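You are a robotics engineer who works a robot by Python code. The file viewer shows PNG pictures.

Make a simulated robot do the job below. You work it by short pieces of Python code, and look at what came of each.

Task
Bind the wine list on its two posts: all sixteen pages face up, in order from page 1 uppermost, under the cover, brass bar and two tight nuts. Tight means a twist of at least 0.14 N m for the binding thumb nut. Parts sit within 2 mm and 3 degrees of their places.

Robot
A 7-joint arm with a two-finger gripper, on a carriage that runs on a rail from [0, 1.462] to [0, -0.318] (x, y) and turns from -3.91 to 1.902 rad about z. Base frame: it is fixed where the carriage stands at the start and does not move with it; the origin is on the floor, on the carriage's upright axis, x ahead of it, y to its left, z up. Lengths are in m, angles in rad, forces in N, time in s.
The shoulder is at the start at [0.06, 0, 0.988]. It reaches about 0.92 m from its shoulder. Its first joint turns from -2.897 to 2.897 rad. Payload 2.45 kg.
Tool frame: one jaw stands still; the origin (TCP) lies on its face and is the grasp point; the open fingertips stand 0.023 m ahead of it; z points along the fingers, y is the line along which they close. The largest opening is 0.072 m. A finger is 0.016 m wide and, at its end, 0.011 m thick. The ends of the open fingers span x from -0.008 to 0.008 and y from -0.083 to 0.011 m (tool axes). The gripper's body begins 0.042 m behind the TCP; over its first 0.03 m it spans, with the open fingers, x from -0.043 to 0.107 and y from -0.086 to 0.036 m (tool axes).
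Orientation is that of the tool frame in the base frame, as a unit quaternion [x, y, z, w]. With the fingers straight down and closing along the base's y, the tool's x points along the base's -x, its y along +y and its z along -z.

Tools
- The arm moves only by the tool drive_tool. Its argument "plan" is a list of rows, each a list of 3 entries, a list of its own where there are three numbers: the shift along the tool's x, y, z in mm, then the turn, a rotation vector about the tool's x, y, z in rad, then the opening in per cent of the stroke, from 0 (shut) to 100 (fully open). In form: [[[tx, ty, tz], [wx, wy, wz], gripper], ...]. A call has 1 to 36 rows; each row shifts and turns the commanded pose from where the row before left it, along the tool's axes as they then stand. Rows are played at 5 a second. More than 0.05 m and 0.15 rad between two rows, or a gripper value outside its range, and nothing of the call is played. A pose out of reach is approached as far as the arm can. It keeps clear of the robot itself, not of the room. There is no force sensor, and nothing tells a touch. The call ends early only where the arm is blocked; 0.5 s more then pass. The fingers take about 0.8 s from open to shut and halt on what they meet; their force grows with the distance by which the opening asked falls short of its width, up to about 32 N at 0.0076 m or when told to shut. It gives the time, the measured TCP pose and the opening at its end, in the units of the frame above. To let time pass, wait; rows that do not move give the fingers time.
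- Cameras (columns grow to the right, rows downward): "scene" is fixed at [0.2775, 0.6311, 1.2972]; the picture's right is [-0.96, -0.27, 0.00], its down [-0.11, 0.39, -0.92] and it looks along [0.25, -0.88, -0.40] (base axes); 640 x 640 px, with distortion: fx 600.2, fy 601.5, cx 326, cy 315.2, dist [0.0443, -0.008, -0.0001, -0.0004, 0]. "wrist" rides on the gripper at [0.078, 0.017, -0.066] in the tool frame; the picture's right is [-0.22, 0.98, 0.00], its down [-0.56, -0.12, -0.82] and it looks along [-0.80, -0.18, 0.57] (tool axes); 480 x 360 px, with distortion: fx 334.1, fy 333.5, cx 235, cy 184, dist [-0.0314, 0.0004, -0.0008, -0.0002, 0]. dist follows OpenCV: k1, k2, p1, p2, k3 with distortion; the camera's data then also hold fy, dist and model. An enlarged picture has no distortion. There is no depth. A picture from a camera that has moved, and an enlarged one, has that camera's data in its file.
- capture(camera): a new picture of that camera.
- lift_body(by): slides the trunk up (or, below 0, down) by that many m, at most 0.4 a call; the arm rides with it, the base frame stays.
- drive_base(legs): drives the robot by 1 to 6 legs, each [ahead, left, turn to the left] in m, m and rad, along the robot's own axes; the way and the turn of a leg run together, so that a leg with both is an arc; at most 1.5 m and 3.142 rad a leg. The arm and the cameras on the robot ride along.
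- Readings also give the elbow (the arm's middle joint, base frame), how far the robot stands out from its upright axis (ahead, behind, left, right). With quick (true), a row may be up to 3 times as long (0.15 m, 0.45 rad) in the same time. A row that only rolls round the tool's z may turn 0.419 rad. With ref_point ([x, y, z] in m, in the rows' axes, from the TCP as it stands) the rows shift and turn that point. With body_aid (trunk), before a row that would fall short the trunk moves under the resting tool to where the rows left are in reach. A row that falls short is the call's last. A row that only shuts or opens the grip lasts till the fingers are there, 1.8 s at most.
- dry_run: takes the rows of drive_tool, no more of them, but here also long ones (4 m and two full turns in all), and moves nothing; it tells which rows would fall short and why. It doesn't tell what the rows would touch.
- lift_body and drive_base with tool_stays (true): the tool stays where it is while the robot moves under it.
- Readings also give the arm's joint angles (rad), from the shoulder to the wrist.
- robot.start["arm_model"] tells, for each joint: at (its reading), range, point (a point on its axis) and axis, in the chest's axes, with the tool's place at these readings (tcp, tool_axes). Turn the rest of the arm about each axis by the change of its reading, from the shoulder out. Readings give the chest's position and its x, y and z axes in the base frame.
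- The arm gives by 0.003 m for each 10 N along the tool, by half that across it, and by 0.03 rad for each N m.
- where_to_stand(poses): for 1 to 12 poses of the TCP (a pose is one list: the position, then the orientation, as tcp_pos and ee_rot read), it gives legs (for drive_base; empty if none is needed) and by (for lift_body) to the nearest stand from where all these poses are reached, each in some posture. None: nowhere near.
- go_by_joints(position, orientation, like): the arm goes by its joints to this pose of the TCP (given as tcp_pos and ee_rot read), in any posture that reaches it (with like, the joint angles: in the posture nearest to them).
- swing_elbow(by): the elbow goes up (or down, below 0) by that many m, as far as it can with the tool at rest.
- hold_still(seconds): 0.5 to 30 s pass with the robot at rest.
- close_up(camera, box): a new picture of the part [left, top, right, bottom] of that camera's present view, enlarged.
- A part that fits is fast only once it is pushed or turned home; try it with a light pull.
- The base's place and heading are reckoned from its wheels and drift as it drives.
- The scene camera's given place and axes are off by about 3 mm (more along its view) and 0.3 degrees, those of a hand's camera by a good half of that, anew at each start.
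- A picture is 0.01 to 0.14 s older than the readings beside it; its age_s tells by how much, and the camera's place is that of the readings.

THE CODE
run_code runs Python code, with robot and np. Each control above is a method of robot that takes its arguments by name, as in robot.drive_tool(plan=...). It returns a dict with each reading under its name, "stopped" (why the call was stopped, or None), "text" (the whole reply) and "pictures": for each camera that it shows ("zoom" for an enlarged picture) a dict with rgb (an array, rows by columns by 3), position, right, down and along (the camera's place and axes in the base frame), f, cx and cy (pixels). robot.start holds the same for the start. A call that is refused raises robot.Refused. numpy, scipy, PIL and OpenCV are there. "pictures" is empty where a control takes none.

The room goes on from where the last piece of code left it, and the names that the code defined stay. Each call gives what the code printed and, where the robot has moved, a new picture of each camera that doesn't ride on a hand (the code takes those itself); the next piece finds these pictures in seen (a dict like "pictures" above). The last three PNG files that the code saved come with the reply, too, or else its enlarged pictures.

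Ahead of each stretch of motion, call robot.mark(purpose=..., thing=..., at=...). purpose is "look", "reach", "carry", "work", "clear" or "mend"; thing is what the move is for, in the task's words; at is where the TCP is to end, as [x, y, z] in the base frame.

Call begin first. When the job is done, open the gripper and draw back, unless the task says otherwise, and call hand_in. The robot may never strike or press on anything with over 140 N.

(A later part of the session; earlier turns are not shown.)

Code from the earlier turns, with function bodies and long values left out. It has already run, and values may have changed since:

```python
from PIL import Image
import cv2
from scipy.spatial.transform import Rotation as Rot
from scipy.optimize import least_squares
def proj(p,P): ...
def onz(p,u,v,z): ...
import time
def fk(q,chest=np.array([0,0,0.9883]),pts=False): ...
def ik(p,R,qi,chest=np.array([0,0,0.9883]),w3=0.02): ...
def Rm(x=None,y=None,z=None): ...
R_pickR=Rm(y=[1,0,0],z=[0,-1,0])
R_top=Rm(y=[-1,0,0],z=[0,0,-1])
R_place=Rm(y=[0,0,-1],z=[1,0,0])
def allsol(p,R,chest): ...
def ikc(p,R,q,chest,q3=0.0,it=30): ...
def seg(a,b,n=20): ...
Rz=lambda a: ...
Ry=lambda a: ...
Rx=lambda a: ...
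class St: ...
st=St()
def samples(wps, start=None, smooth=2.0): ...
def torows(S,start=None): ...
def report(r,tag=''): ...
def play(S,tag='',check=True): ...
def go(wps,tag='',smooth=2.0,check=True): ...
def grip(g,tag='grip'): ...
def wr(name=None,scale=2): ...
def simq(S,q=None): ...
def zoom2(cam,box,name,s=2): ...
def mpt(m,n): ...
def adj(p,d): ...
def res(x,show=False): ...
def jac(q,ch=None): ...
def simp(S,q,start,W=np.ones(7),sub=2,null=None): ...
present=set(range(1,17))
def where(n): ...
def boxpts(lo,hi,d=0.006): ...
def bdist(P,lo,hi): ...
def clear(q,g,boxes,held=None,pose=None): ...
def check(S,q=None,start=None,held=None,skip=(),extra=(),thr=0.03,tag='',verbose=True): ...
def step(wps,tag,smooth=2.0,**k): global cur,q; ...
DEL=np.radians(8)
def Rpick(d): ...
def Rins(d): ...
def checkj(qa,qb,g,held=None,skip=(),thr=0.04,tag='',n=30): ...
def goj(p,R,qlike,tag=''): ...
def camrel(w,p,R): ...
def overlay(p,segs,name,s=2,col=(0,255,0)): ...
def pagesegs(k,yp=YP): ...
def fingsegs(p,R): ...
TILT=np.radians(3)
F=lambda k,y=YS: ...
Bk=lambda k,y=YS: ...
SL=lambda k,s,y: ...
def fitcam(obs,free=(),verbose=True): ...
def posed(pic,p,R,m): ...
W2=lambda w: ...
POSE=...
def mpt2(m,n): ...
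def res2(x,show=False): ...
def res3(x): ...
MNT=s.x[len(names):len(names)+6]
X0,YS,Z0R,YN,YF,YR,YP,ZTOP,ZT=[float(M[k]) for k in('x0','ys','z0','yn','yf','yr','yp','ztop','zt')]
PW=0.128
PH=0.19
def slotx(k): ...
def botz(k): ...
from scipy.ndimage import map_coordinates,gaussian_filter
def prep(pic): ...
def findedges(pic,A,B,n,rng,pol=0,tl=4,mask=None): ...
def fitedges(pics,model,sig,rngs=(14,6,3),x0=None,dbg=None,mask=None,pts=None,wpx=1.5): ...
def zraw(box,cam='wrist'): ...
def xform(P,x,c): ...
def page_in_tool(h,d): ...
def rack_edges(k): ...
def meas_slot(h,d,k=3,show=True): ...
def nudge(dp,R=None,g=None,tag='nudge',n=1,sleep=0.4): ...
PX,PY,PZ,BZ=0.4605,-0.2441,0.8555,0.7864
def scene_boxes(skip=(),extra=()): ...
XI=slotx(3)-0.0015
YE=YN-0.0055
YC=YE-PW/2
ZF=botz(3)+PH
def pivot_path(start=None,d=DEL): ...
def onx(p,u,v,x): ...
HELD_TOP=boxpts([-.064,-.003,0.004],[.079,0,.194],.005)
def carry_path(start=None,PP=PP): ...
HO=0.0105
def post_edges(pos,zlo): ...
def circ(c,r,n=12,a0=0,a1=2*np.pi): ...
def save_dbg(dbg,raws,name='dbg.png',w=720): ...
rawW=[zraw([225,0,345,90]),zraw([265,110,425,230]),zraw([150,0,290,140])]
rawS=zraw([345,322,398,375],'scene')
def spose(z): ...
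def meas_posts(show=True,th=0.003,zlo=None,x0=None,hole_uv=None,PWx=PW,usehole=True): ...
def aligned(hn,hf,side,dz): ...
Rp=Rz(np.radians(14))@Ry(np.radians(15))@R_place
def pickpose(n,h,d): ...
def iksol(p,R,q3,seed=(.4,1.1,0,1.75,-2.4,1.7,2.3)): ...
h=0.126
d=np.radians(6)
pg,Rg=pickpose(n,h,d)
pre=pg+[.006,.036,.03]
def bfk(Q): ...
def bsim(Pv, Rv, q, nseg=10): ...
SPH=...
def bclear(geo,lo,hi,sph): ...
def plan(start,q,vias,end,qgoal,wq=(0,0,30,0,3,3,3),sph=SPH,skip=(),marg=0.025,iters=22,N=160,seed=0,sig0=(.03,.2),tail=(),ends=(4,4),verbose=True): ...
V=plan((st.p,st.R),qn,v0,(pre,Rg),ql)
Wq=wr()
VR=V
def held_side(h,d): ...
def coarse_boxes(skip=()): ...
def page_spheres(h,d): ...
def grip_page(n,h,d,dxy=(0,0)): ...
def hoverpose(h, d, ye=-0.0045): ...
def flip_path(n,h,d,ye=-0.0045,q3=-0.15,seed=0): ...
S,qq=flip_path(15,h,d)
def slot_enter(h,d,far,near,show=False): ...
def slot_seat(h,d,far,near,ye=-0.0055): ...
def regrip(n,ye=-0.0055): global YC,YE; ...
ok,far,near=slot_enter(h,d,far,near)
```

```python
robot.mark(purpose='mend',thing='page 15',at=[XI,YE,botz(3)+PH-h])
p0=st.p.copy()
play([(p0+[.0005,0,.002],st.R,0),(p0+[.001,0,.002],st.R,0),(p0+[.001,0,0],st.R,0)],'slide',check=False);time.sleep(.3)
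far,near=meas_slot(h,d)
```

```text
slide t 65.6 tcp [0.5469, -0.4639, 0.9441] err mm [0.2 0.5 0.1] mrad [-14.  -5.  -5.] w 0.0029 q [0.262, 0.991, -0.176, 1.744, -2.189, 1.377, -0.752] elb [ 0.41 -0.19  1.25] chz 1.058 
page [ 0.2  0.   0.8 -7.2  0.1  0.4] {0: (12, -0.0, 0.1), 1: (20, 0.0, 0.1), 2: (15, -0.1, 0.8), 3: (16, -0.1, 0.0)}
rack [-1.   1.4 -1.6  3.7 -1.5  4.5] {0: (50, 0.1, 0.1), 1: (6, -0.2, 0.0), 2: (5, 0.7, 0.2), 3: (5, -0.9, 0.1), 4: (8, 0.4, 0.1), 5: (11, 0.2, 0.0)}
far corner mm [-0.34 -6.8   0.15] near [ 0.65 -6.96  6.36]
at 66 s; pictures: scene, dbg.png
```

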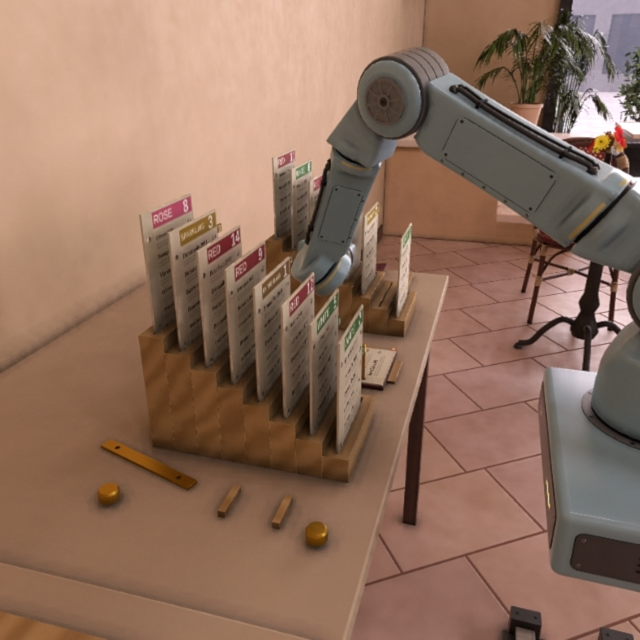

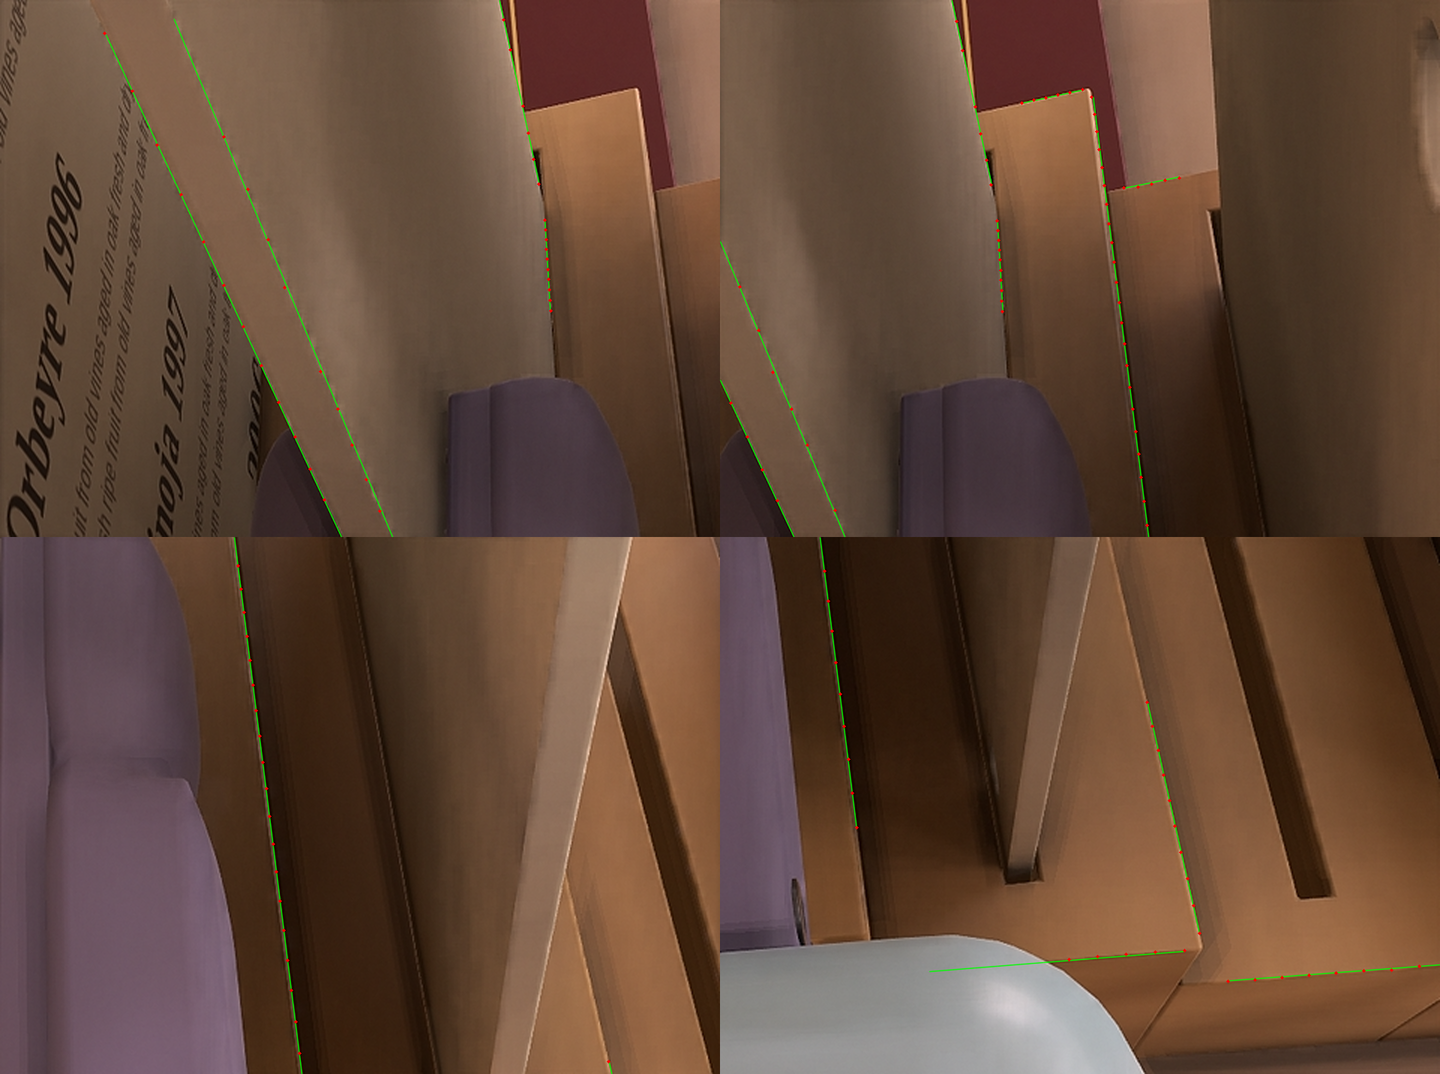

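```python
p0=st.p.copy()
play([(p0+[0,0,.0045],st.R,0),(p0+[0,0,.009],st.R,0),(p0+[0,0,.0075],st.R,0),(p0+[0,0,.0058],st.R,0)],'lift',check=False);time.sleep(.3)
far,near=meas_slot(h,d)
```

```text
lift t 66.7 tcp [0.5474, -0.4664, 0.9505] err mm [ 0.7 -2.   0.7] mrad [ 0. -5. -3.] w 0.0029 q [0.265, 0.976, -0.173, 1.749, -2.18, 1.361, -0.759] elb [ 0.4  -0.19  1.25] chz 1.058 
page [-0.   0.1  0.8 -5.2 -0.8  0.3] {0: (12, -0.1, 0.1), 1: (20, -0.2, 0.2), 2: (14, 0.1, 0.7), 3: (16, -0.2, 0.1)}
rack [-1.1  1.6  0.7 -3.5 -3.4  2.6] {0: (51, 0.1, 0.2), 1: (6, -0.5, 0.0), 2: (5, -0.0, 0.2), 3: (5, -0.1, 0.0), 4: (8, 0.2, 0.2), 5: (10, 0.6, 0.0)}
far corner mm [ 0.05 -6.33  2.45] near [ 0.55 -6.54  9.7 ]
at 67 s; pictures: scene, dbg.png
```

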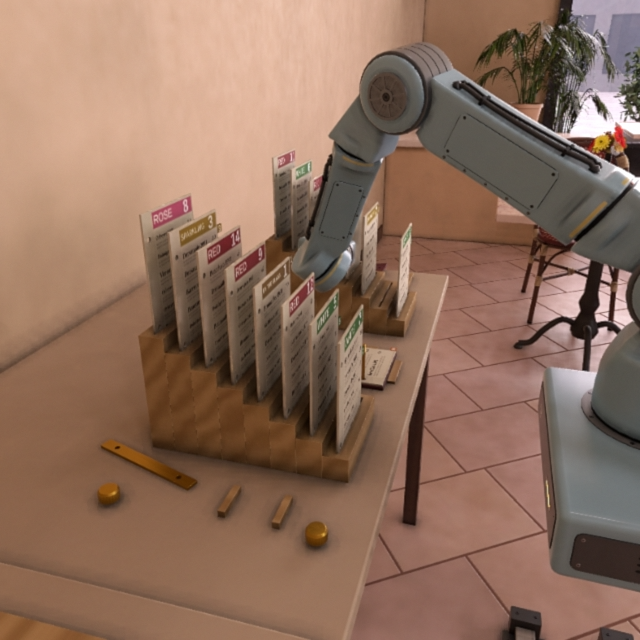

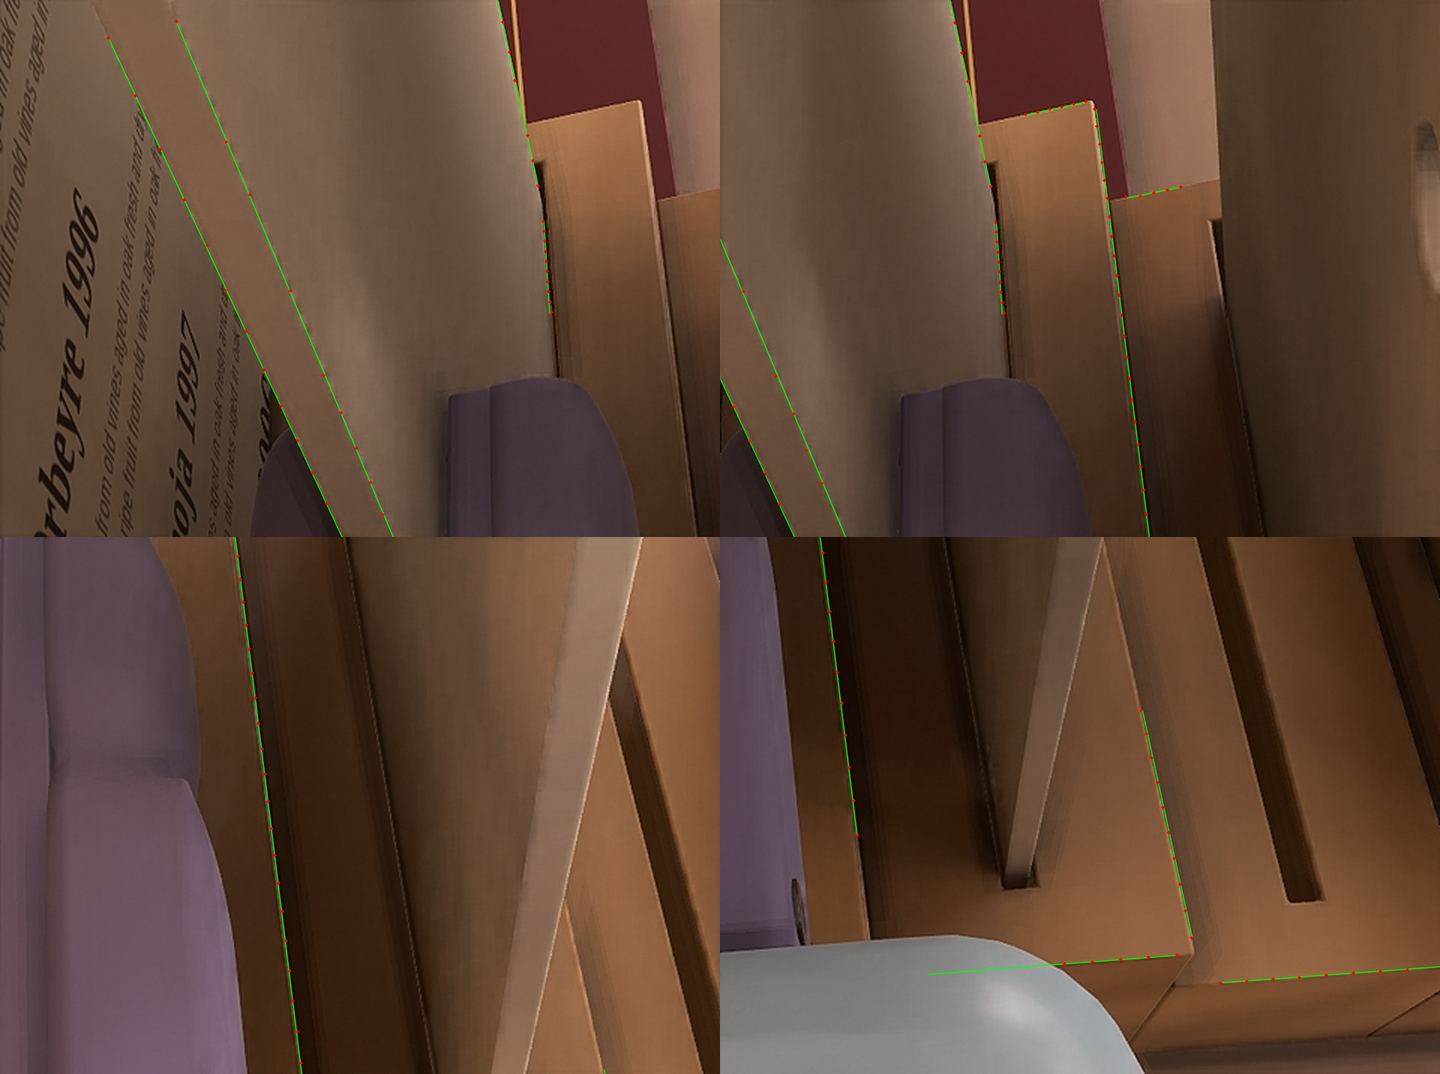

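```python
XT=0.0003
def slot_enter(h,d,far,near,show=False,ye=None):
    for tr in range(3):
        dx=XT-far[0];dy=0 if ye is None else ye-near[1]
        if abs(dx)>0.0007 and tr<2 and far[2]>0.0028:
            p1=st.p+[dx,dy,0];dz=max(0.002,far[2]*.4)-far[2]
            play([(p1+[0,0,dz*.6],st.R,0),(p1+[0,0,dz],st.R,0)],'shift',check=False);time.sleep(.3)
            far,near=meas_slot(h,d,show=show);continue
        xp0=st.xp_last.copy();p1=st.p+[dx,dy,0];R1=st.R;z=far[2]
        zs=[z*.55,z*.15,-.0015,-.0035] if z>.002 else [z*.4,-.0013,-.0035]
        play([(p1+[0,0,a-z],R1,0) for a in zs],'dip',check=False);time.sleep(.3)
        st.xp=xp0;far,near=meas_slot(h,d,show=True)
        ok=far[2]<-.0015 and abs(st.xp_last[4]-xp0[4])<.012 and abs(far[0]-XT)<.0009
        print('entered',ok);return ok,far,near
def slot_seat(h,d,far,near,ye=-0.0055):
    tilt=np.arctan2(near[2]-far[2],PW);p0=st.p.copy();dx=XT-(near[0]+far[0])/2
    S=samples([(p0+[dx,0,-.010],st.R,0,.005),(p0+[dx,ye-near[1]+(PH-h)*tilt,-.0285-near[2]],Rx(-tilt)@st.R,0,.008)],smooth=1.0)
    check(S,thr=.008,tag='seat');assert min(v[0] for v in st.worst.values())>.002
    play(S,'seat')
robot.mark(purpose='carry',thing='page 15',at=[XI,YE,botz(3)+PH-h])
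ok,far,near=slot_enter(h,d,far,near)
if ok:
    slot_seat(h,d,far,near);regrip(15);time.sleep(.2)
    T3=zoom2('wrist',[200,0,320,90],'z1.png')
```

```text
dip t 67.8 tcp [0.5471, -0.4643, 0.9427] err mm [ 0.1  0.1 -1.2] mrad [ 1. -6. -7.] w 0.0029 q [0.264, 0.988, -0.175, 1.745, -2.182, 1.365, -0.75] elb [ 0.4  -0.19  1.25] chz 1.058 
page [ 0.4 -0.2  1.5 -5.8 -0.9 -0.2] {0: (13, -0.1, 0.1), 1: (20, -0.1, 0.2), 2: (17, 0.4, 0.4), 3: (16, -0.2, 0.1)}
rack [-1.   0.5  0.5 -3.6 -3.3  2.7] {0: (49, 0.2, 0.1), 1: (6, -0.4, 0.1), 2: (5, -0.0, 0.3), 3: (6, -0.0, 0.1), 4: (8, 0.2, 0.2), 5: (11, 0.5, 0.0)}
far corner mm [ 0.38 -6.08 -3.04] near [ 0.97 -6.29  4.24]
entered True
seat 6 rows q [ 0.24  1.08 -0.2   1.72 -2.21  1.43 -0.7 ] lim j5 0.65 |j6|min 1.36 vmax 0.02 {}
seat t 69.3 tcp [0.5467, -0.4605, 0.9107] err mm [ 0.1 -0.5 -0.4] mrad [ 5. -3. -3.] w 0.0029 q [0.243, 1.08, -0.187, 1.716, -2.215, 1.433, -0.707] elb [ 0.42 -0.19  1.22] chz 1.0579 
pivot 18 rows q [ 0.95  0.92  0.51  1.03 -0.86  1.53 -2.52] lim j7 0.48 |j6|min 0.98 vmax 0.20 {'mov': (3, 'p13', 17), 'body': (6, 'p10', 9)}
foot15 t 74.4 tcp [0.5467, -0.526, 1.0393] err mm [-0.2  0.1 -0.6] mrad [ 6. -3. -3.] w 0.0029 q [0.949, 0.916, 0.49, 1.028, -0.84, 1.524, -2.531] elb [ 0.27 -0.36  1.28] chz 1.0577
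at 74 s; pictures: scene, dbg.png, z1.png
```

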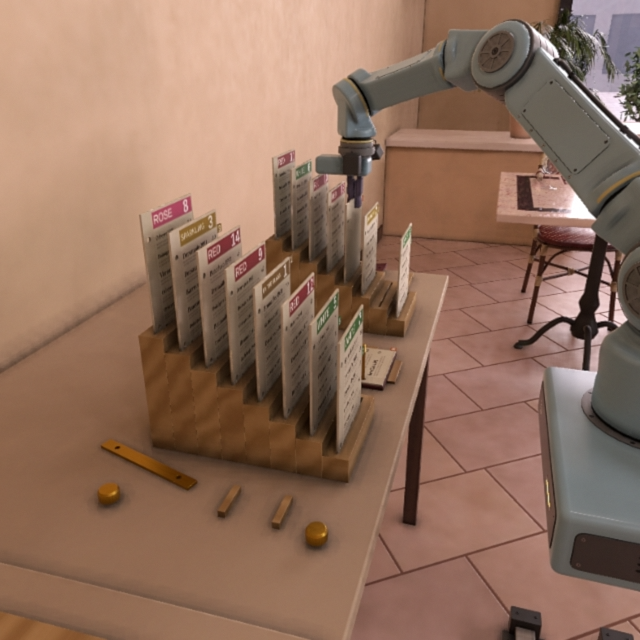

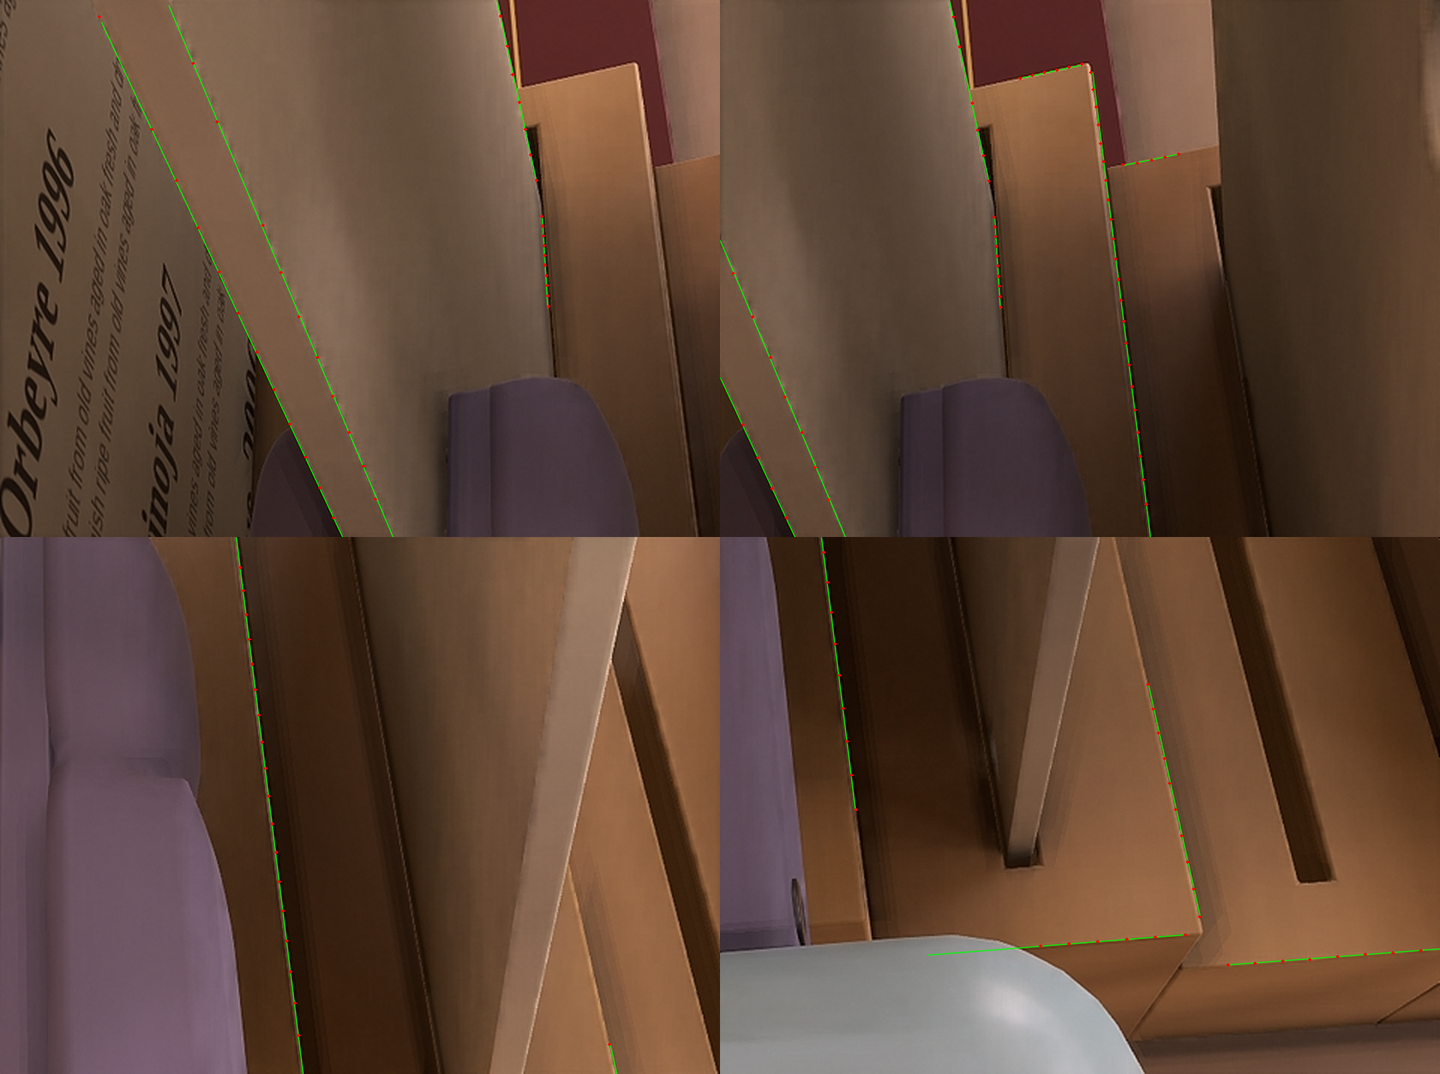

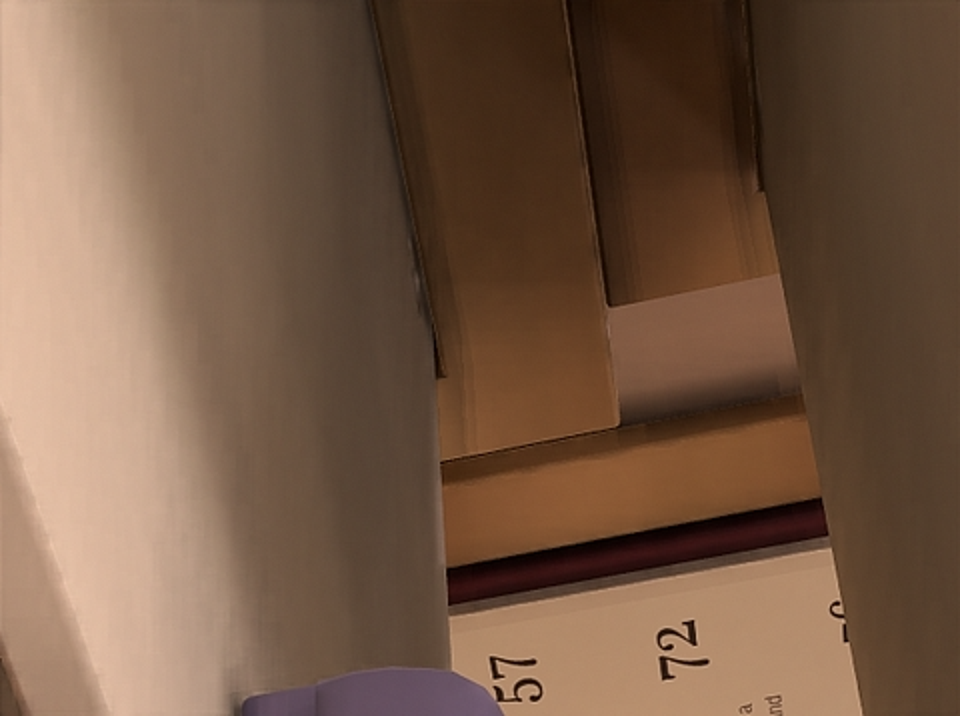

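```python
from scipy.ndimage import label
def find_hole(ps,guess,win=34):
    u0=proj(ps,guess)[0];g=gaussian_filter(ps['rgb'].astype(float).mean(-1),1.0)
    x0,y0=int(u0[0])-win-30,int(u0[1])-win-16;sub=g[max(y0,0):y0+2*win+32,max(x0,0):x0+2*win+60];x0=max(x0,0);y0=max(y0,0)
    bg=np.percentile(sub,80);lab,nl=label(sub<bg*.8);best=None
    for i in range(1,nl+1):
        yy,xx=np.nonzero(lab==i);w_,h_=np.ptp(xx)+1,np.ptp(yy)+1
        if 44<w_<62 and 19<h_<31 and len(xx)>.66*w_*h_: best=np.array([xx.max()-26.5+x0,(yy.min()+yy.max())/2+y0])
    return best
_meas_posts=meas_posts
def meas_posts2(show=True,th=.003,x0=None,**k):
    ps=spose(zraw([345,322,398,375],'scene'))
    x=np.array([0,.0007,0,-.001,-.004,0]) if x0 is None else x0.copy()
    g=lambda x:xform(np.array([-0.0646+HO,-th,0.039]),x,np.zeros(3))@st.R.T+st.p
    uv=find_hole(ps,g(x))
    if uv is not None:
        X=onz(ps,uv[0],uv[1],g(x)[2]);dd=st.R.T@(X-g(x));x[0]+=dd[0]*.6;x[2]+=dd[2];print('blob',(dd*1000).round(1))
    else: print('no blob')
    return _meas_posts(show=show,th=th,x0=x,**k)
RPL=Rz(-.004)@R_place
def carry(n,PP=np.array([0.4216,-0.2982,PZ+.0125])):
    S=samples([([XI,YC,ZF+.045],R_top,0,.018),([XI,YC+.06,ZF+.06],R_top),([XI-.005,-0.335,1.10],R_top),((0.50,-0.33,1.02),Rx(-.12)@Ry(-.785)@R_top),([PP[0]+.02,PP[1]-.01,0.915],R_place),([PP[0],PP[1],PP[2]+.012],RPL,0,.03),(PP,RPL,0,.012)])
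    qq=check(S,skip=('rackR3',),held=HELD_TOP,thr=.011,tag='carry');assert min(v[0] for v in st.worst.values())>.005 and st.margin>.03 and qq[5]<-.9 and -1<qq[4]<0
    robot.mark(purpose='carry',thing='page %d'%n if n else 'cover',at=[float(PP[0]),float(PP[1]),max(0.822,st.stack+.016)])
    play(S,'overposts%d'%n);time.sleep(.3)
carry(15)
hn,hf,side=meas_posts2()
```

```text
carry 23 rows q [ 1.42  1.35  0.55  2.43 -0.55 -1.58 -1.85] lim j4 0.10 |j6|min 0.07 vmax 0.28 {'body': (10, 'p10', 0)}
overposts15 t 79.6 tcp [0.4216, -0.2977, 0.8665] err mm [ 0.   0.5 -1.5] mrad [0. 4. 0.] w 0.0029 q [1.388, 1.332, 0.522, 2.426, -0.525, -1.62, -1.813] elb [ 0.15 -0.48  1.12] chz 1.0579 
no blob
cam [-1.   1.2  0.7  0.4 -3.8 -0.4] {3: (9, -0.7, 0.0), 4: (10, 0.5, 0.1), 5: (3, 0.6, 0.0), 0: (9, -0.7, 0.2), 1: (9, 1.3, 0.4), 2: (3, -0.4, 0.1)}
page [  0.4   0.7  -0.4  -0.2 -10.6  -3.9] {(0, 0): (37, 0.0, 0.6), (0, 1): (19, 0.1, 0.2), (0, 2): (11, 0.7, 0.3), (0, 3): (10, -1.6, 0.4), (1, 0): (1, -3.9, 0.0), (1, 1): (10, -0.2, 0.9), (1, 2): (3, -4.9, 1.0)}
near hole mm [ 0.38 -1.31 10.74] far hole [ 0.38 -0.47 10.25] side dz 0.5
at 80 s; pictures: scene, dbg.png
```

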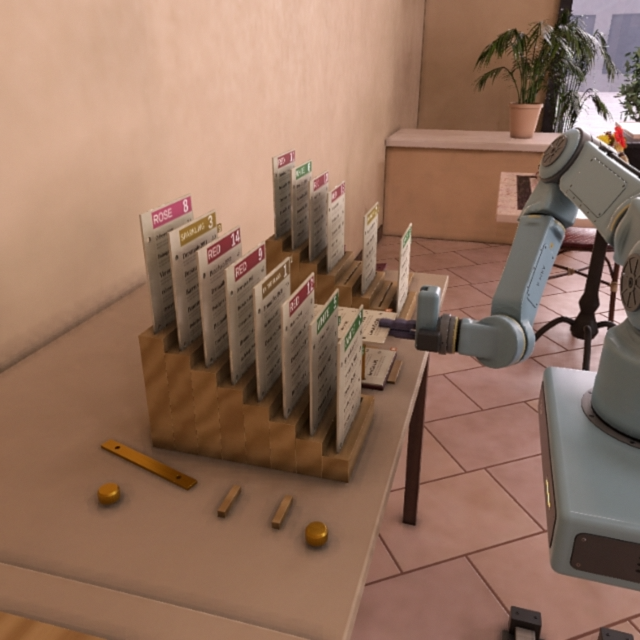

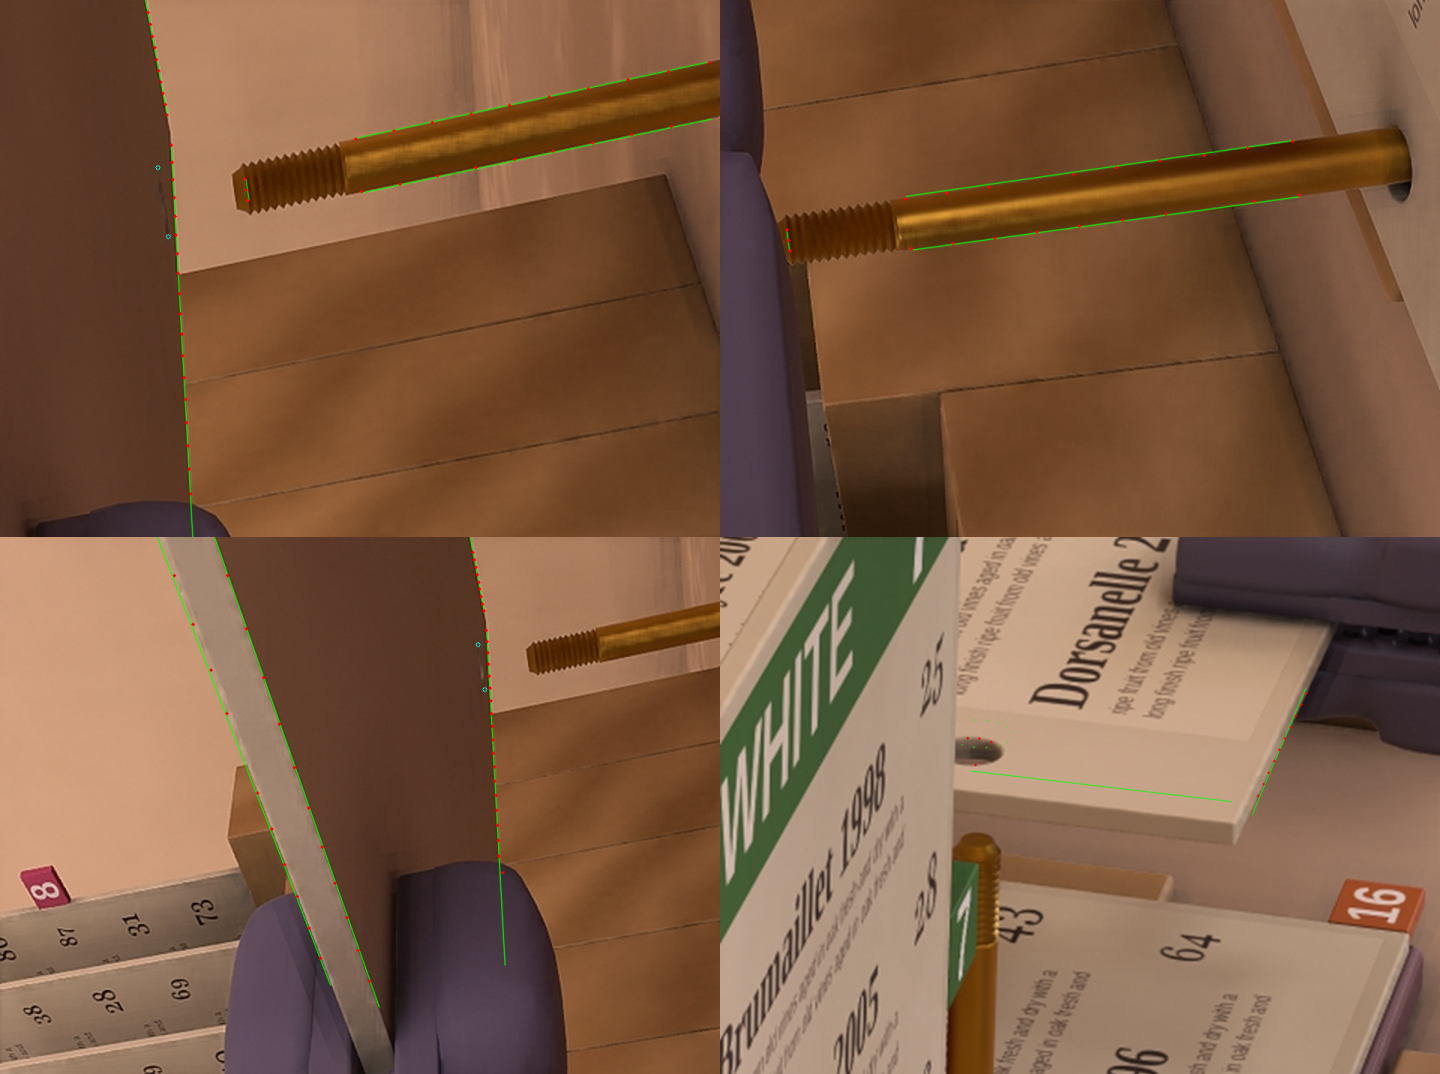

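```python
def true_pose(p,R,xr):
    Rr=Rot.from_rotvec(xr[3:]).as_matrix();return (-xr[:3])@Rr+p,Rr.T@R
xr_ref=np.array([-0.34,0.5,0.74,0.19,-2.26,-1.78])/1000;ptr,Rtr=true_pose(*POSE['P'],xr_ref)
def mk_tpl(pic,X,l,r,t,b):
    u=proj(pic,X)[0];i,j=int(round(u[0])),int(round(u[1]))
    return dict(X=np.array(X),img=pic['rgb'][j-t:j+b,i-l:i+r].copy(),off=u-[i-l,j-t])
TP=[mk_tpl(posed(rawW[0],ptr,Rtr,MNT),[PX+.12,PY,PZ],14,100,42,30),mk_tpl(posed(rawW[1],ptr,Rtr,MNT),[PX,PY,PZ-.0128],36,40,24,24)]
u=np.array([234.75,179.75]);TH=dict(img=rawS['rgb'][180-22:180+22,235-10:235+42].copy(),off=u-[225,158])
def match(pic,T,u0,win):
    H,Wd=T['img'].shape[:2];x0=int(max(0,u0[0]-T['off'][0]-win));y0=int(max(0,u0[1]-T['off'][1]-win))
    sub=pic['rgb'][y0:y0+H+2*win,x0:x0+Wd+2*win];m=cv2.matchTemplate(sub,T['img'],cv2.TM_CCOEFF_NORMED);j,i=np.unravel_index(m.argmax(),m.shape)
    f=lambda a,b,c:0.5*(a-c)/(a-2*b+c-1e-12)
    di=f(*m[j,i-1:i+2]) if 0<i<m.shape[1]-1 else 0;dj=f(*m[j-1:j+2,i]) if 0<j<m.shape[0]-1 else 0
    return np.array([x0+i+di,y0+j+dj])+T['off'],float(m.max())
def meas_posts(show=True,th=0.003,x0=None,b0=-0.0646,a0=0.004,L=PH,ho=HO,hr=.0039,foot=.035,uvh=None):
    rawW=[zraw([225,0,345,90]),zraw([265,110,425,230]),zraw([150,0,290,140])];rawS=zraw([345,322,398,375],'scene')
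    dbg={} if show else None;sgc=np.array([.001,.001,.0015,.002,.003,.003])
    pw=[posed(z,st.p,st.R,MNT) for z in rawW];E0=post_edges(pw[0]['position'],min(st.stack+.012,PZ-.021))
    if st.p[2]<PZ+.0125:E0.pop(2)
    mt=[match(pw[i],TP[i],proj(pw[i],TP[i]['X'])[0],40) for i in range(2)]
    use=[i for i in range(2) if mt[i][1]>.6]
    xr=least_squares(lambda x:np.concatenate([(proj(pw[i],xform(TP[i]['X'],x,st.p))[0]-mt[i][0])/1.0 for i in use]+[x/sgc]),np.zeros(6),x_scale=sgc).x
    xr,ir,sr=fitedges(pw[:2],lambda x:[(xform(e[0],x,st.p),xform(e[1],x,st.p),e[2],e[3]) for e in E0],sgc,dbg=dbg,rngs=(3.5,3),x0=xr)
    pt,Rt=true_pose(st.p,st.R,xr)
    pw=[posed(z,pt,Rt,MNT) for z in rawW];ps=spose(rawS)
    def PG(x): return lambda a,b,c:xform(np.array([b0+b,-c,a0+a]),x,np.zeros(3))@Rt.T+pt
    def mw(x):
        g=PG(x);return [(g(L-.004,0,0),g(.095,0,0),24,0),(g(L,.002,0),g(L,.025,0),16,0),(g(0,.075,0),g(0,.115,0),14,0)]
    def ms(x):
        g=PG(x);E=[(g(.002,0,th),g(.032,0,th),10,0),(g(0,.003,0),g(0,.04,0),12,0)]
        for t in np.linspace(0,2*np.pi,16,endpoint=False):
            if np.cos(t)>0.5 and 7 in present:continue
            c=np.array([foot+hr*np.cos(t),ho+hr*np.sin(t)]);tt=np.array([-np.sin(t),np.cos(t)])*1e-4
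            E.append((g(*(c-tt),th),g(*(c+tt),th),1,0))
        return E
    xm=np.array([0,.0005,0,0,-.004,0]);x=xm.copy() if x0 is None else x0.copy();sig=np.array([.002,.0003,.0015,.008,.010,.008])
    uh,sh=match(ps,TH,proj(ps,PG(x)(foot,ho,th))[0],36) if uvh is None else (np.array(uvh),1)
    groups=[([pw[0],pw[2]],mw),([ps],ms)];meas=[]
    def rs(x,raw=False,rg=3):
        E=[g[1](x) for g in groups];o=[]
        for ig,pic,ie,t,u,nn in meas:
            X=E[ig][ie][0][None]*(1-t[:,None])+E[ig][ie][1][None]*t[:,None];o.append(((proj(pic,X)-u)*nn).sum(1)/(0.6 if ig==0 else 1.5))
        if raw:return o
        o=np.concatenate(o) if o else np.zeros(0);k=(3/rg)**2;o=np.sign(o)*np.sqrt(np.log1p(o*o*k)/k)
        return np.r_[o,(x-xm)/sig,(proj(ps,PG(x)(foot,ho,th))[0]-uh)/(0.7 if sh>.6 else 100)]
    x=least_squares(rs,x,x_scale=sig).x
    for rg,rgs in ((10,0),(4,7),(3,4)):
        meas=[]
        for ig,(pics,mod) in enumerate(groups):
            if ig==1 and rgs==0:continue
            for pic in pics:
                for ie,e in enumerate(mod(x)):
                    Lq=findedges(pic,e[0],e[1],e[2],rg*1.2 if ig==0 else rgs,e[3],tl=4 if e[2]>1 else 1)
                    if Lq:meas.append((ig,pic,ie,np.array([l[0] for l in Lq]),np.array([l[1] for l in Lq]),np.array([l[2] for l in Lq])))
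        x=least_squares(lambda x:rs(x,rg=rg),x,x_scale=sig).x
    g=PG(x);hn=g(foot,ho,0)-[PX,PY,PZ];hf=g(foot+.12,ho,0)-[PX+.12,PY,PZ];side=g(foot,PW,0)[2]-g(foot,ho,0)[2]
    info={}
    for m,o in zip(meas,rs(x,True)):info.setdefault((m[0],min(m[2],2) if m[0] else m[2]),[]).extend(o)
    info={k:(len(v),round(float(np.median(v)),1),round(float(np.std(v)),1)) for k,v in info.items()}
    st.good=sh>.7 and len(use)==2 and all(k in info and info[k][0]>=7 and abs(info[k][1])<1.2 for k in((0,0),(0,1),(0,2),(1,2)))
    if show:
        print('cam',(xr*1000).round(1),[round(m[1],2) for m in mt],round(sh,2),'page',(x*1000).round(1),info)
        for ig,(pics,mod) in enumerate(groups):
            for pic in pics:
                im=dbg.setdefault(id(pic['rgb']),cv2.resize(pic['rgb'],None,fx=2,fy=2,interpolation=cv2.INTER_CUBIC).copy())
                for e in mod(x):
                    U=proj(pic,np.array([e[0],e[1]]))*2+.5;cv2.polylines(im,[np.round(U*16).astype(np.int32)],False,(0,255,0),1,cv2.LINE_AA,4)
                for m in meas:
                    if m[1] is pic:
                        for u in m[4]:cv2.circle(im,tuple(np.round(u*2+.5).astype(int)),2,(255,0,0),-1)
                if ig==0:
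                    for sg_ in(-1,1):cv2.circle(im,tuple(np.round(proj(pic,g(foot+.12-sg_*hr*.507,ho-sg_*hr*-.862,0))[0]*2+.5).astype(int)),3,(0,255,255),1)
        dbg[id(rawS['rgb'])]=dbg[id(rawS['rgb'])][:955];save_dbg(dbg,rawW+[rawS],'dbg2.png',w=600)
    print('near hole mm',(hn*1000).round(2),'far hole',(hf*1000).round(2),'side dz %.1f'%(side*1000),'good',st.good)
    st.xpage=x;st.pt=pt
    return hn,hf,side
hn,hf,side=meas_posts()
```

```text
cam [-0.9  1.1  2.7  0.4 -1.3 -0.1] [0.99, 0.97] 1.0 page [-1.8  0.6 -0.1 -1.1 -2.1 -1.8] {(0, 0): (40, 0.1, 0.2), (0, 1): (20, 0.1, 0.1), (0, 2): (13, 0.1, 0.4), (1, 0): (10, 0.6, 0.1), (1, 1): (12, 0.4, 0.6), (1, 2): (11, -0.6, 0.4)}
near hole mm [1.07 0.6  9.07] far hole [1.07 0.38 8.77] side dz 0.3 good True
at 80 s; pictures: dbg2.png
```

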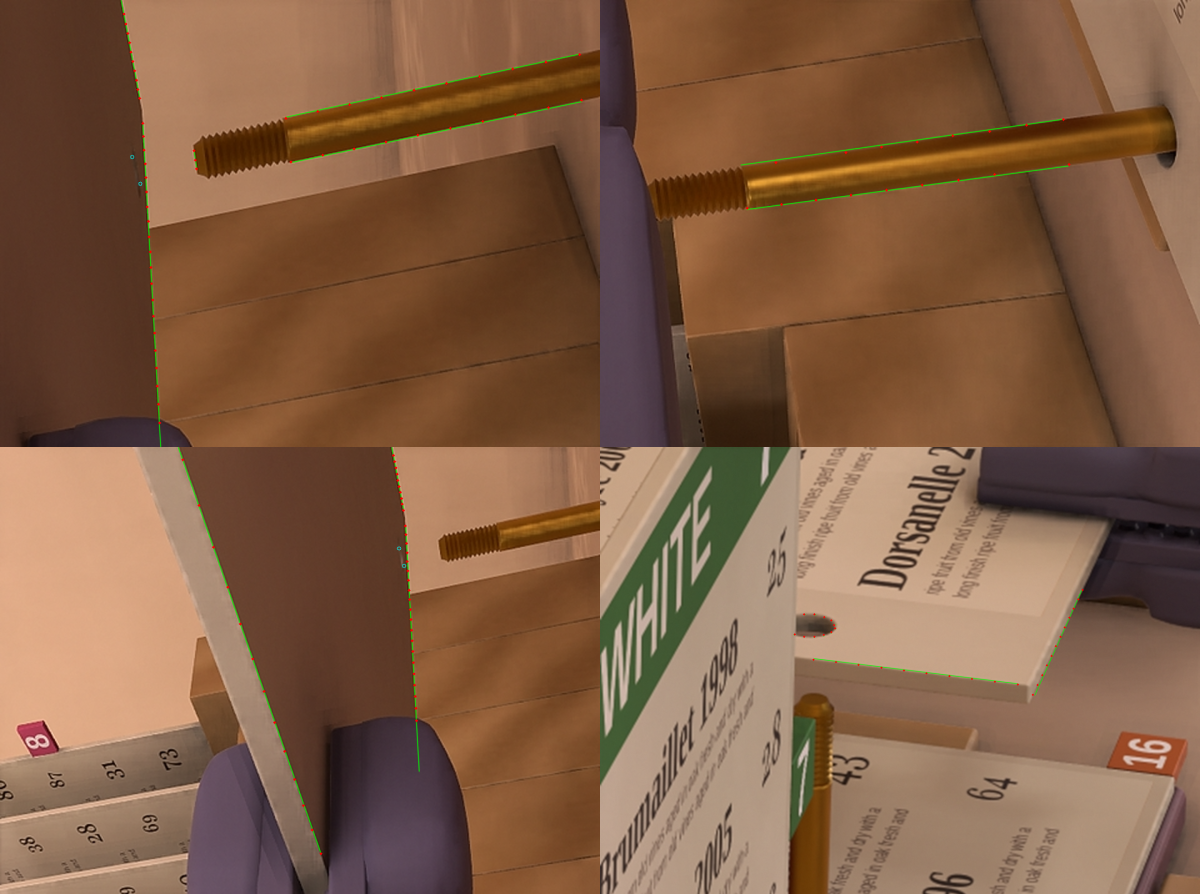

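```python
TT=dict(img=rawS['rgb'][258:282,212:252].copy(),off=np.array([0.,0.]))
def edge_sig():
    z=zraw([225,0,345,90]);g=z['rgb'][10:60].astype(float).mean(-1);d=np.abs(np.diff(gaussian_filter(g,1),axis=1))[:,70:150]
    return float(np.median(d.argmax(1)))
def thread(hn,hf,side,deep=-.0065):
    e0=edge_sig();st.dz=st.pt[2]-st.p[2]
    p1,R1=aligned(hn,hf,side,0.0)
    if Rot.from_matrix(R1@st.R.T).magnitude()<.003:
        p1,R1=st.p-(hn+hf)/2,st.R
    z=(hn[2]+hf[2])/2
    zs=[z*.62,z*.3,.0005,-.0018,deep*.65,deep]
    r=play([(p1+[0,0,a],R1,0) for a in zs],'thread',check=False);time.sleep(.2)
    er=Rot.from_matrix(Rot.from_quat(r['ee_rot']).as_matrix()@st.R.T).as_rotvec()
    zs_=zraw([345,322,398,375],'scene');m=cv2.matchTemplate(zs_['rgb'][255:285,209:255],TT['img'],cv2.TM_CCOEFF_NORMED).max();e1=edge_sig()
    zw=zraw([225,0,345,90])
    Image.fromarray(np.hstack([zw['rgb'],zs_['rgb'][100:458,120:600]])).save('thr.png')
    ok=np.abs(er).max()<.012 and abs(e1-e0)<3 and m>.75
    print('threaded',ok,'tip match %.2f edge shift %.1f'%(m,e1-e0));return ok
def lay(n):
    zlow=max(0.8215,st.stack+.0165)-st.dz
    S=samples([([st.p[0],st.p[1],zlow],None,0,.009)],smooth=1.0) if zlow<st.p[2]-.001 else []
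    if S:play(S,'down',check=False)
    robot.mark(purpose='clear',thing='page %d'%n if n else 'cover',at=[float(st.p[0]-.04),float(st.p[1]),float(st.p[2])])
    gap=st.p[2]+st.dz-st.stack;T=st.p+.023*st.R[:,2];wps=[]
    if gap>.0205:
        Tz=st.stack+.0145;a=np.arcsin(np.clip((0.7850+.0355-Tz)/.065,0,.5));R2=Ry(a)@st.R
        T2=np.array([T[0]-.002,T[1],Tz-st.dz]);p2=T2-.023*R2[:,2]
        wps=[(p2,R2,11,.008,.1),(p2+[-.034,0,.004],R2,14,.02)]
    else: wps=[(st.p+[-.036,0,0],None,14,.025)]
    S=[(st.p.copy(),st.R.copy(),11)]+samples(wps,start=(st.p,st.R,11),smooth=1.0)
    check([(p+[0,0,st.dz],R,g) for p,R,g in S],thr=.006,tag='lay');assert min(v[0] for k,v in st.worst.items() if k!='cam')>.001
    play(S,'laid%d'%n);time.sleep(.4);st.stack+=.003
    w=robot.capture(camera='wrist')['pictures']['wrist']['rgb'];zs_=zraw([330,325,410,405],'scene')['rgb']
    Image.fromarray(np.hstack([cv2.resize(w,(640,480)),cv2.resize(zs_,(480,480),interpolation=cv2.INTER_AREA)])).save('laid.png')
if thread(hn,hf,side): lay(15)
```

```text
thread t 81.1 tcp [0.4225, -0.2986, 0.8499] err mm [ 1.9  0.3 -2.3] mrad [ 2.  0. -4.] w 0.0029 q [1.384, 1.375, 0.499, 2.395, -0.552, -1.634, -1.81] elb [ 0.15 -0.48  1.11] chz 1.0579 
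threaded True tip match 0.85 edge shift -1.0
down t 82.6 tcp [0.4226, -0.2982, 0.823] err mm [ 2.   0.7 -1.2] mrad [ 2.  0. -4.] w 0.0029 q [1.37, 1.44, 0.469, 2.34, -0.578, -1.646, -1.81] elb [ 0.16 -0.48  1.08] chz 1.0577 
lay 7 rows q [ 1.35  1.31  0.38  2.46 -0.48 -1.52 -1.85] lim j4 0.11 |j6|min 1.50 vmax 0.06 {'fix': (5, 'stack', 4), 'body': (5, 'table', 2), 'cam': (5, 'table', 0)}
laid15 t 84.6 tcp [0.3864, -0.2983, 0.8152] err mm [ 1.   0.6 -1.2] mrad [-4. -1. -1.] w 0.0098 q [1.347, 1.311, 0.377, 2.461, -0.478, -1.529, -1.85] elb [ 0.17 -0.48  1.13] chz 1.0579
at 85 s; pictures: scene, thr.png, laid.png
```

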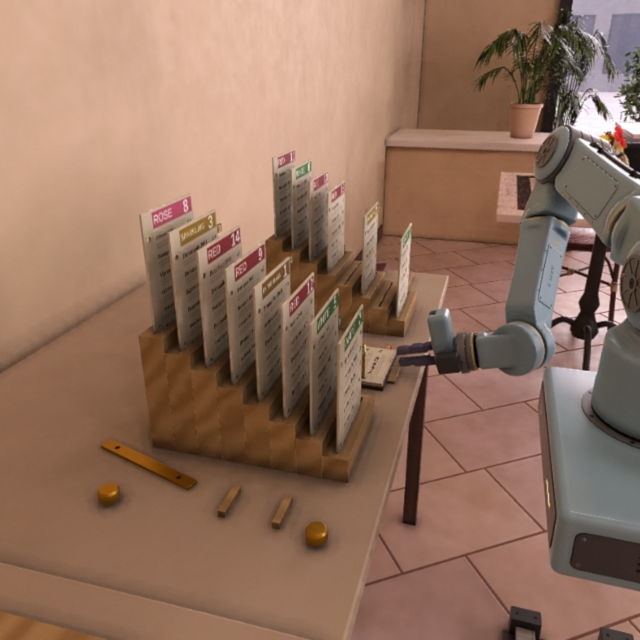

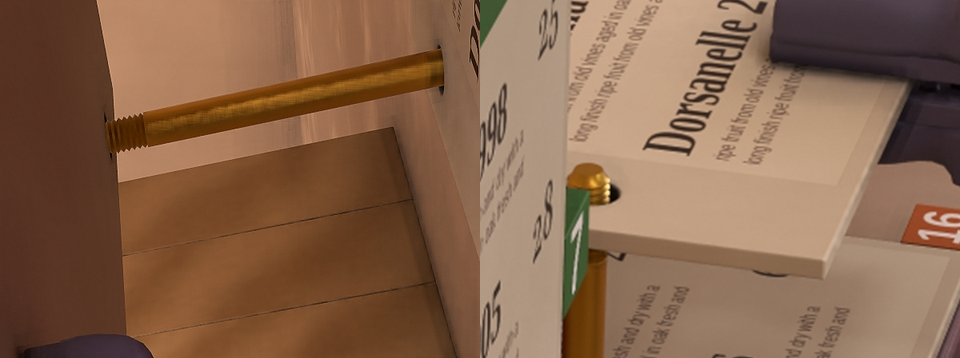

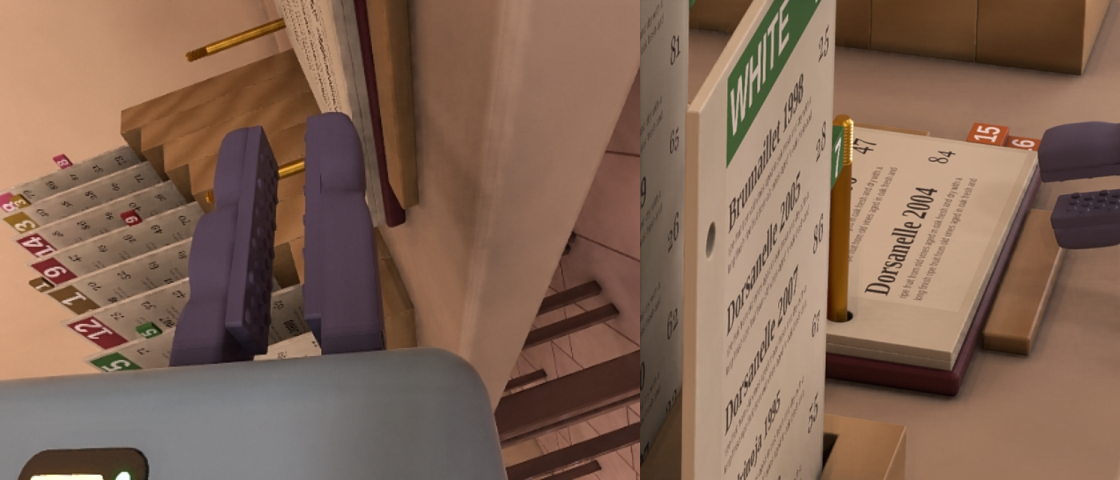

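```python
def approach(n,h,d,q3=0.0,dz=0.015,seed=0,back=.038,iters=20):
    side,k=where(n);pg,Rg=pickpose(n,h,d);pre=pg+[.006,back,dz];qn=np.array(st.last['joint angles'])
    if side=='R':
        ql=iksol(pre,Rg,q3);v0=[(v[0]+[(pre[0]-.48)*t,0,0],v[1]) for v,t in zip(VR,(0,.4,.8))]
    else:
        ql=iksol(pre,Rg,q3,(-.4,1.1,0,1.2,-2.2,2.2,1.4))
        v0=st.VL if hasattr(st,'VL') else [([0.50,-0.30,1.07],Ry(-.7)@R_top),([0.52,-0.15,1.17],Rx(-.3)@R_top@Rz(1.3)),([0.55,0.06,1.16],Rx(-.9)@R_top@Rz(2.6))]
    A=(st.p+[.005,0,.06],Ry(.1)@st.R);S0_=samples([(A[0],A[1],20)]);qa=simp(S0_,qn,(st.p,st.R))[-1]
    for tr in range(3):
        V=plan(A,qa,v0,(pre,Rg),ql,iters=iters,N=140,seed=seed+tr,marg=.03)
        S=samples([(A[0],A[1],20,.04)]+[(v[0],v[1],28) for v in V]+[(pre,Rg,28)]);qq=check(S,thr=.02,tag='ret')
        if st.margin>.05 and min(v[0] for k_,v in st.worst.items() if v[2]>1)>.008 and np.abs(qq-ql).max()<.3:
            if side=='L':st.VL=V
            return S,pg
        v0=V
    raise RuntimeError('no plan')
n=14;h=.126;d=DEL
pg,Rg=pickpose(n,h,d)
for q3 in(0,-.2,-.4,-.6):print(iksol(pg,Rg,q3,(-.4,1.1,0,1.2,-2.2,2.2,1.4)).round(2))
S,pg=approach(n,h,d,q3=-.2,back=.045)
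print([(v[0].round(3),v[1][:,2].round(2)) for v in st.VL])
```

```text
[-0.45  1.11  0.    1.3  -2.38  2.6   1.37]
[-0.56  1.12 -0.2   1.3  -2.08  2.36  1.51]
[-0.67  1.15 -0.4   1.3  -1.83  2.17  1.58]
[-0.77  1.2  -0.6   1.3  -1.6   2.01  1.61]
plan 43.4 {'rows': np.float64(27.5), 'q': array([-0.61,  1.15, -0.2 ,  1.16, -2.19,  2.51,  1.3 ]), 'mg': np.float64(0.02), 'sm': np.float64(0.119), 'v': np.float64(0.3), 'viol': np.float64(0.0)}
ret 31 rows q [-0.61  1.15 -0.21  1.16 -2.17  2.5   1.31] lim j4 0.02 |j6|min 0.08 vmax 0.30 {}
plan 42.3 {'rows': np.float64(27.4), 'q': array([-0.61,  1.15, -0.2 ,  1.16, -2.18,  2.51,  1.3 ]), 'mg': np.float64(0.03), 'sm': np.float64(0.119), 'v': np.float64(0.3), 'viol': np.float64(0.0)}
ret 31 rows q [-0.62  1.16 -0.21  1.16 -2.16  2.5   1.31] lim j4 0.03 |j6|min 0.00 vmax 0.30 {}
plan 42.0 {'rows': np.float64(27.2), 'q': array([-0.61,  1.15, -0.2 ,  1.16, -2.18,  2.51,  1.3 ]), 'mg': np.float64(0.03), 'sm': np.float64(0.119), 'v': np.float64(0.3), 'viol': np.float64(0.0)}
ret 31 rows q [-0.61  1.15 -0.21  1.16 -2.17  2.5   1.31] lim j4 0.03 |j6|min 0.01 vmax 0.29 {}
Traceback (most recent call last):
  File "code54", line 20, in <module>
    S,pg=approach(n,h,d,q3=-.2,back=.045)
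         ~~~~~~~~^^^^^^^^^^^^^^^^^^^^^^^^
  File "code54", line 16, in approach
    raise RuntimeError('no plan')
RuntimeError: no plan
at 85 s; pictures: none, as the robot has not moved
```

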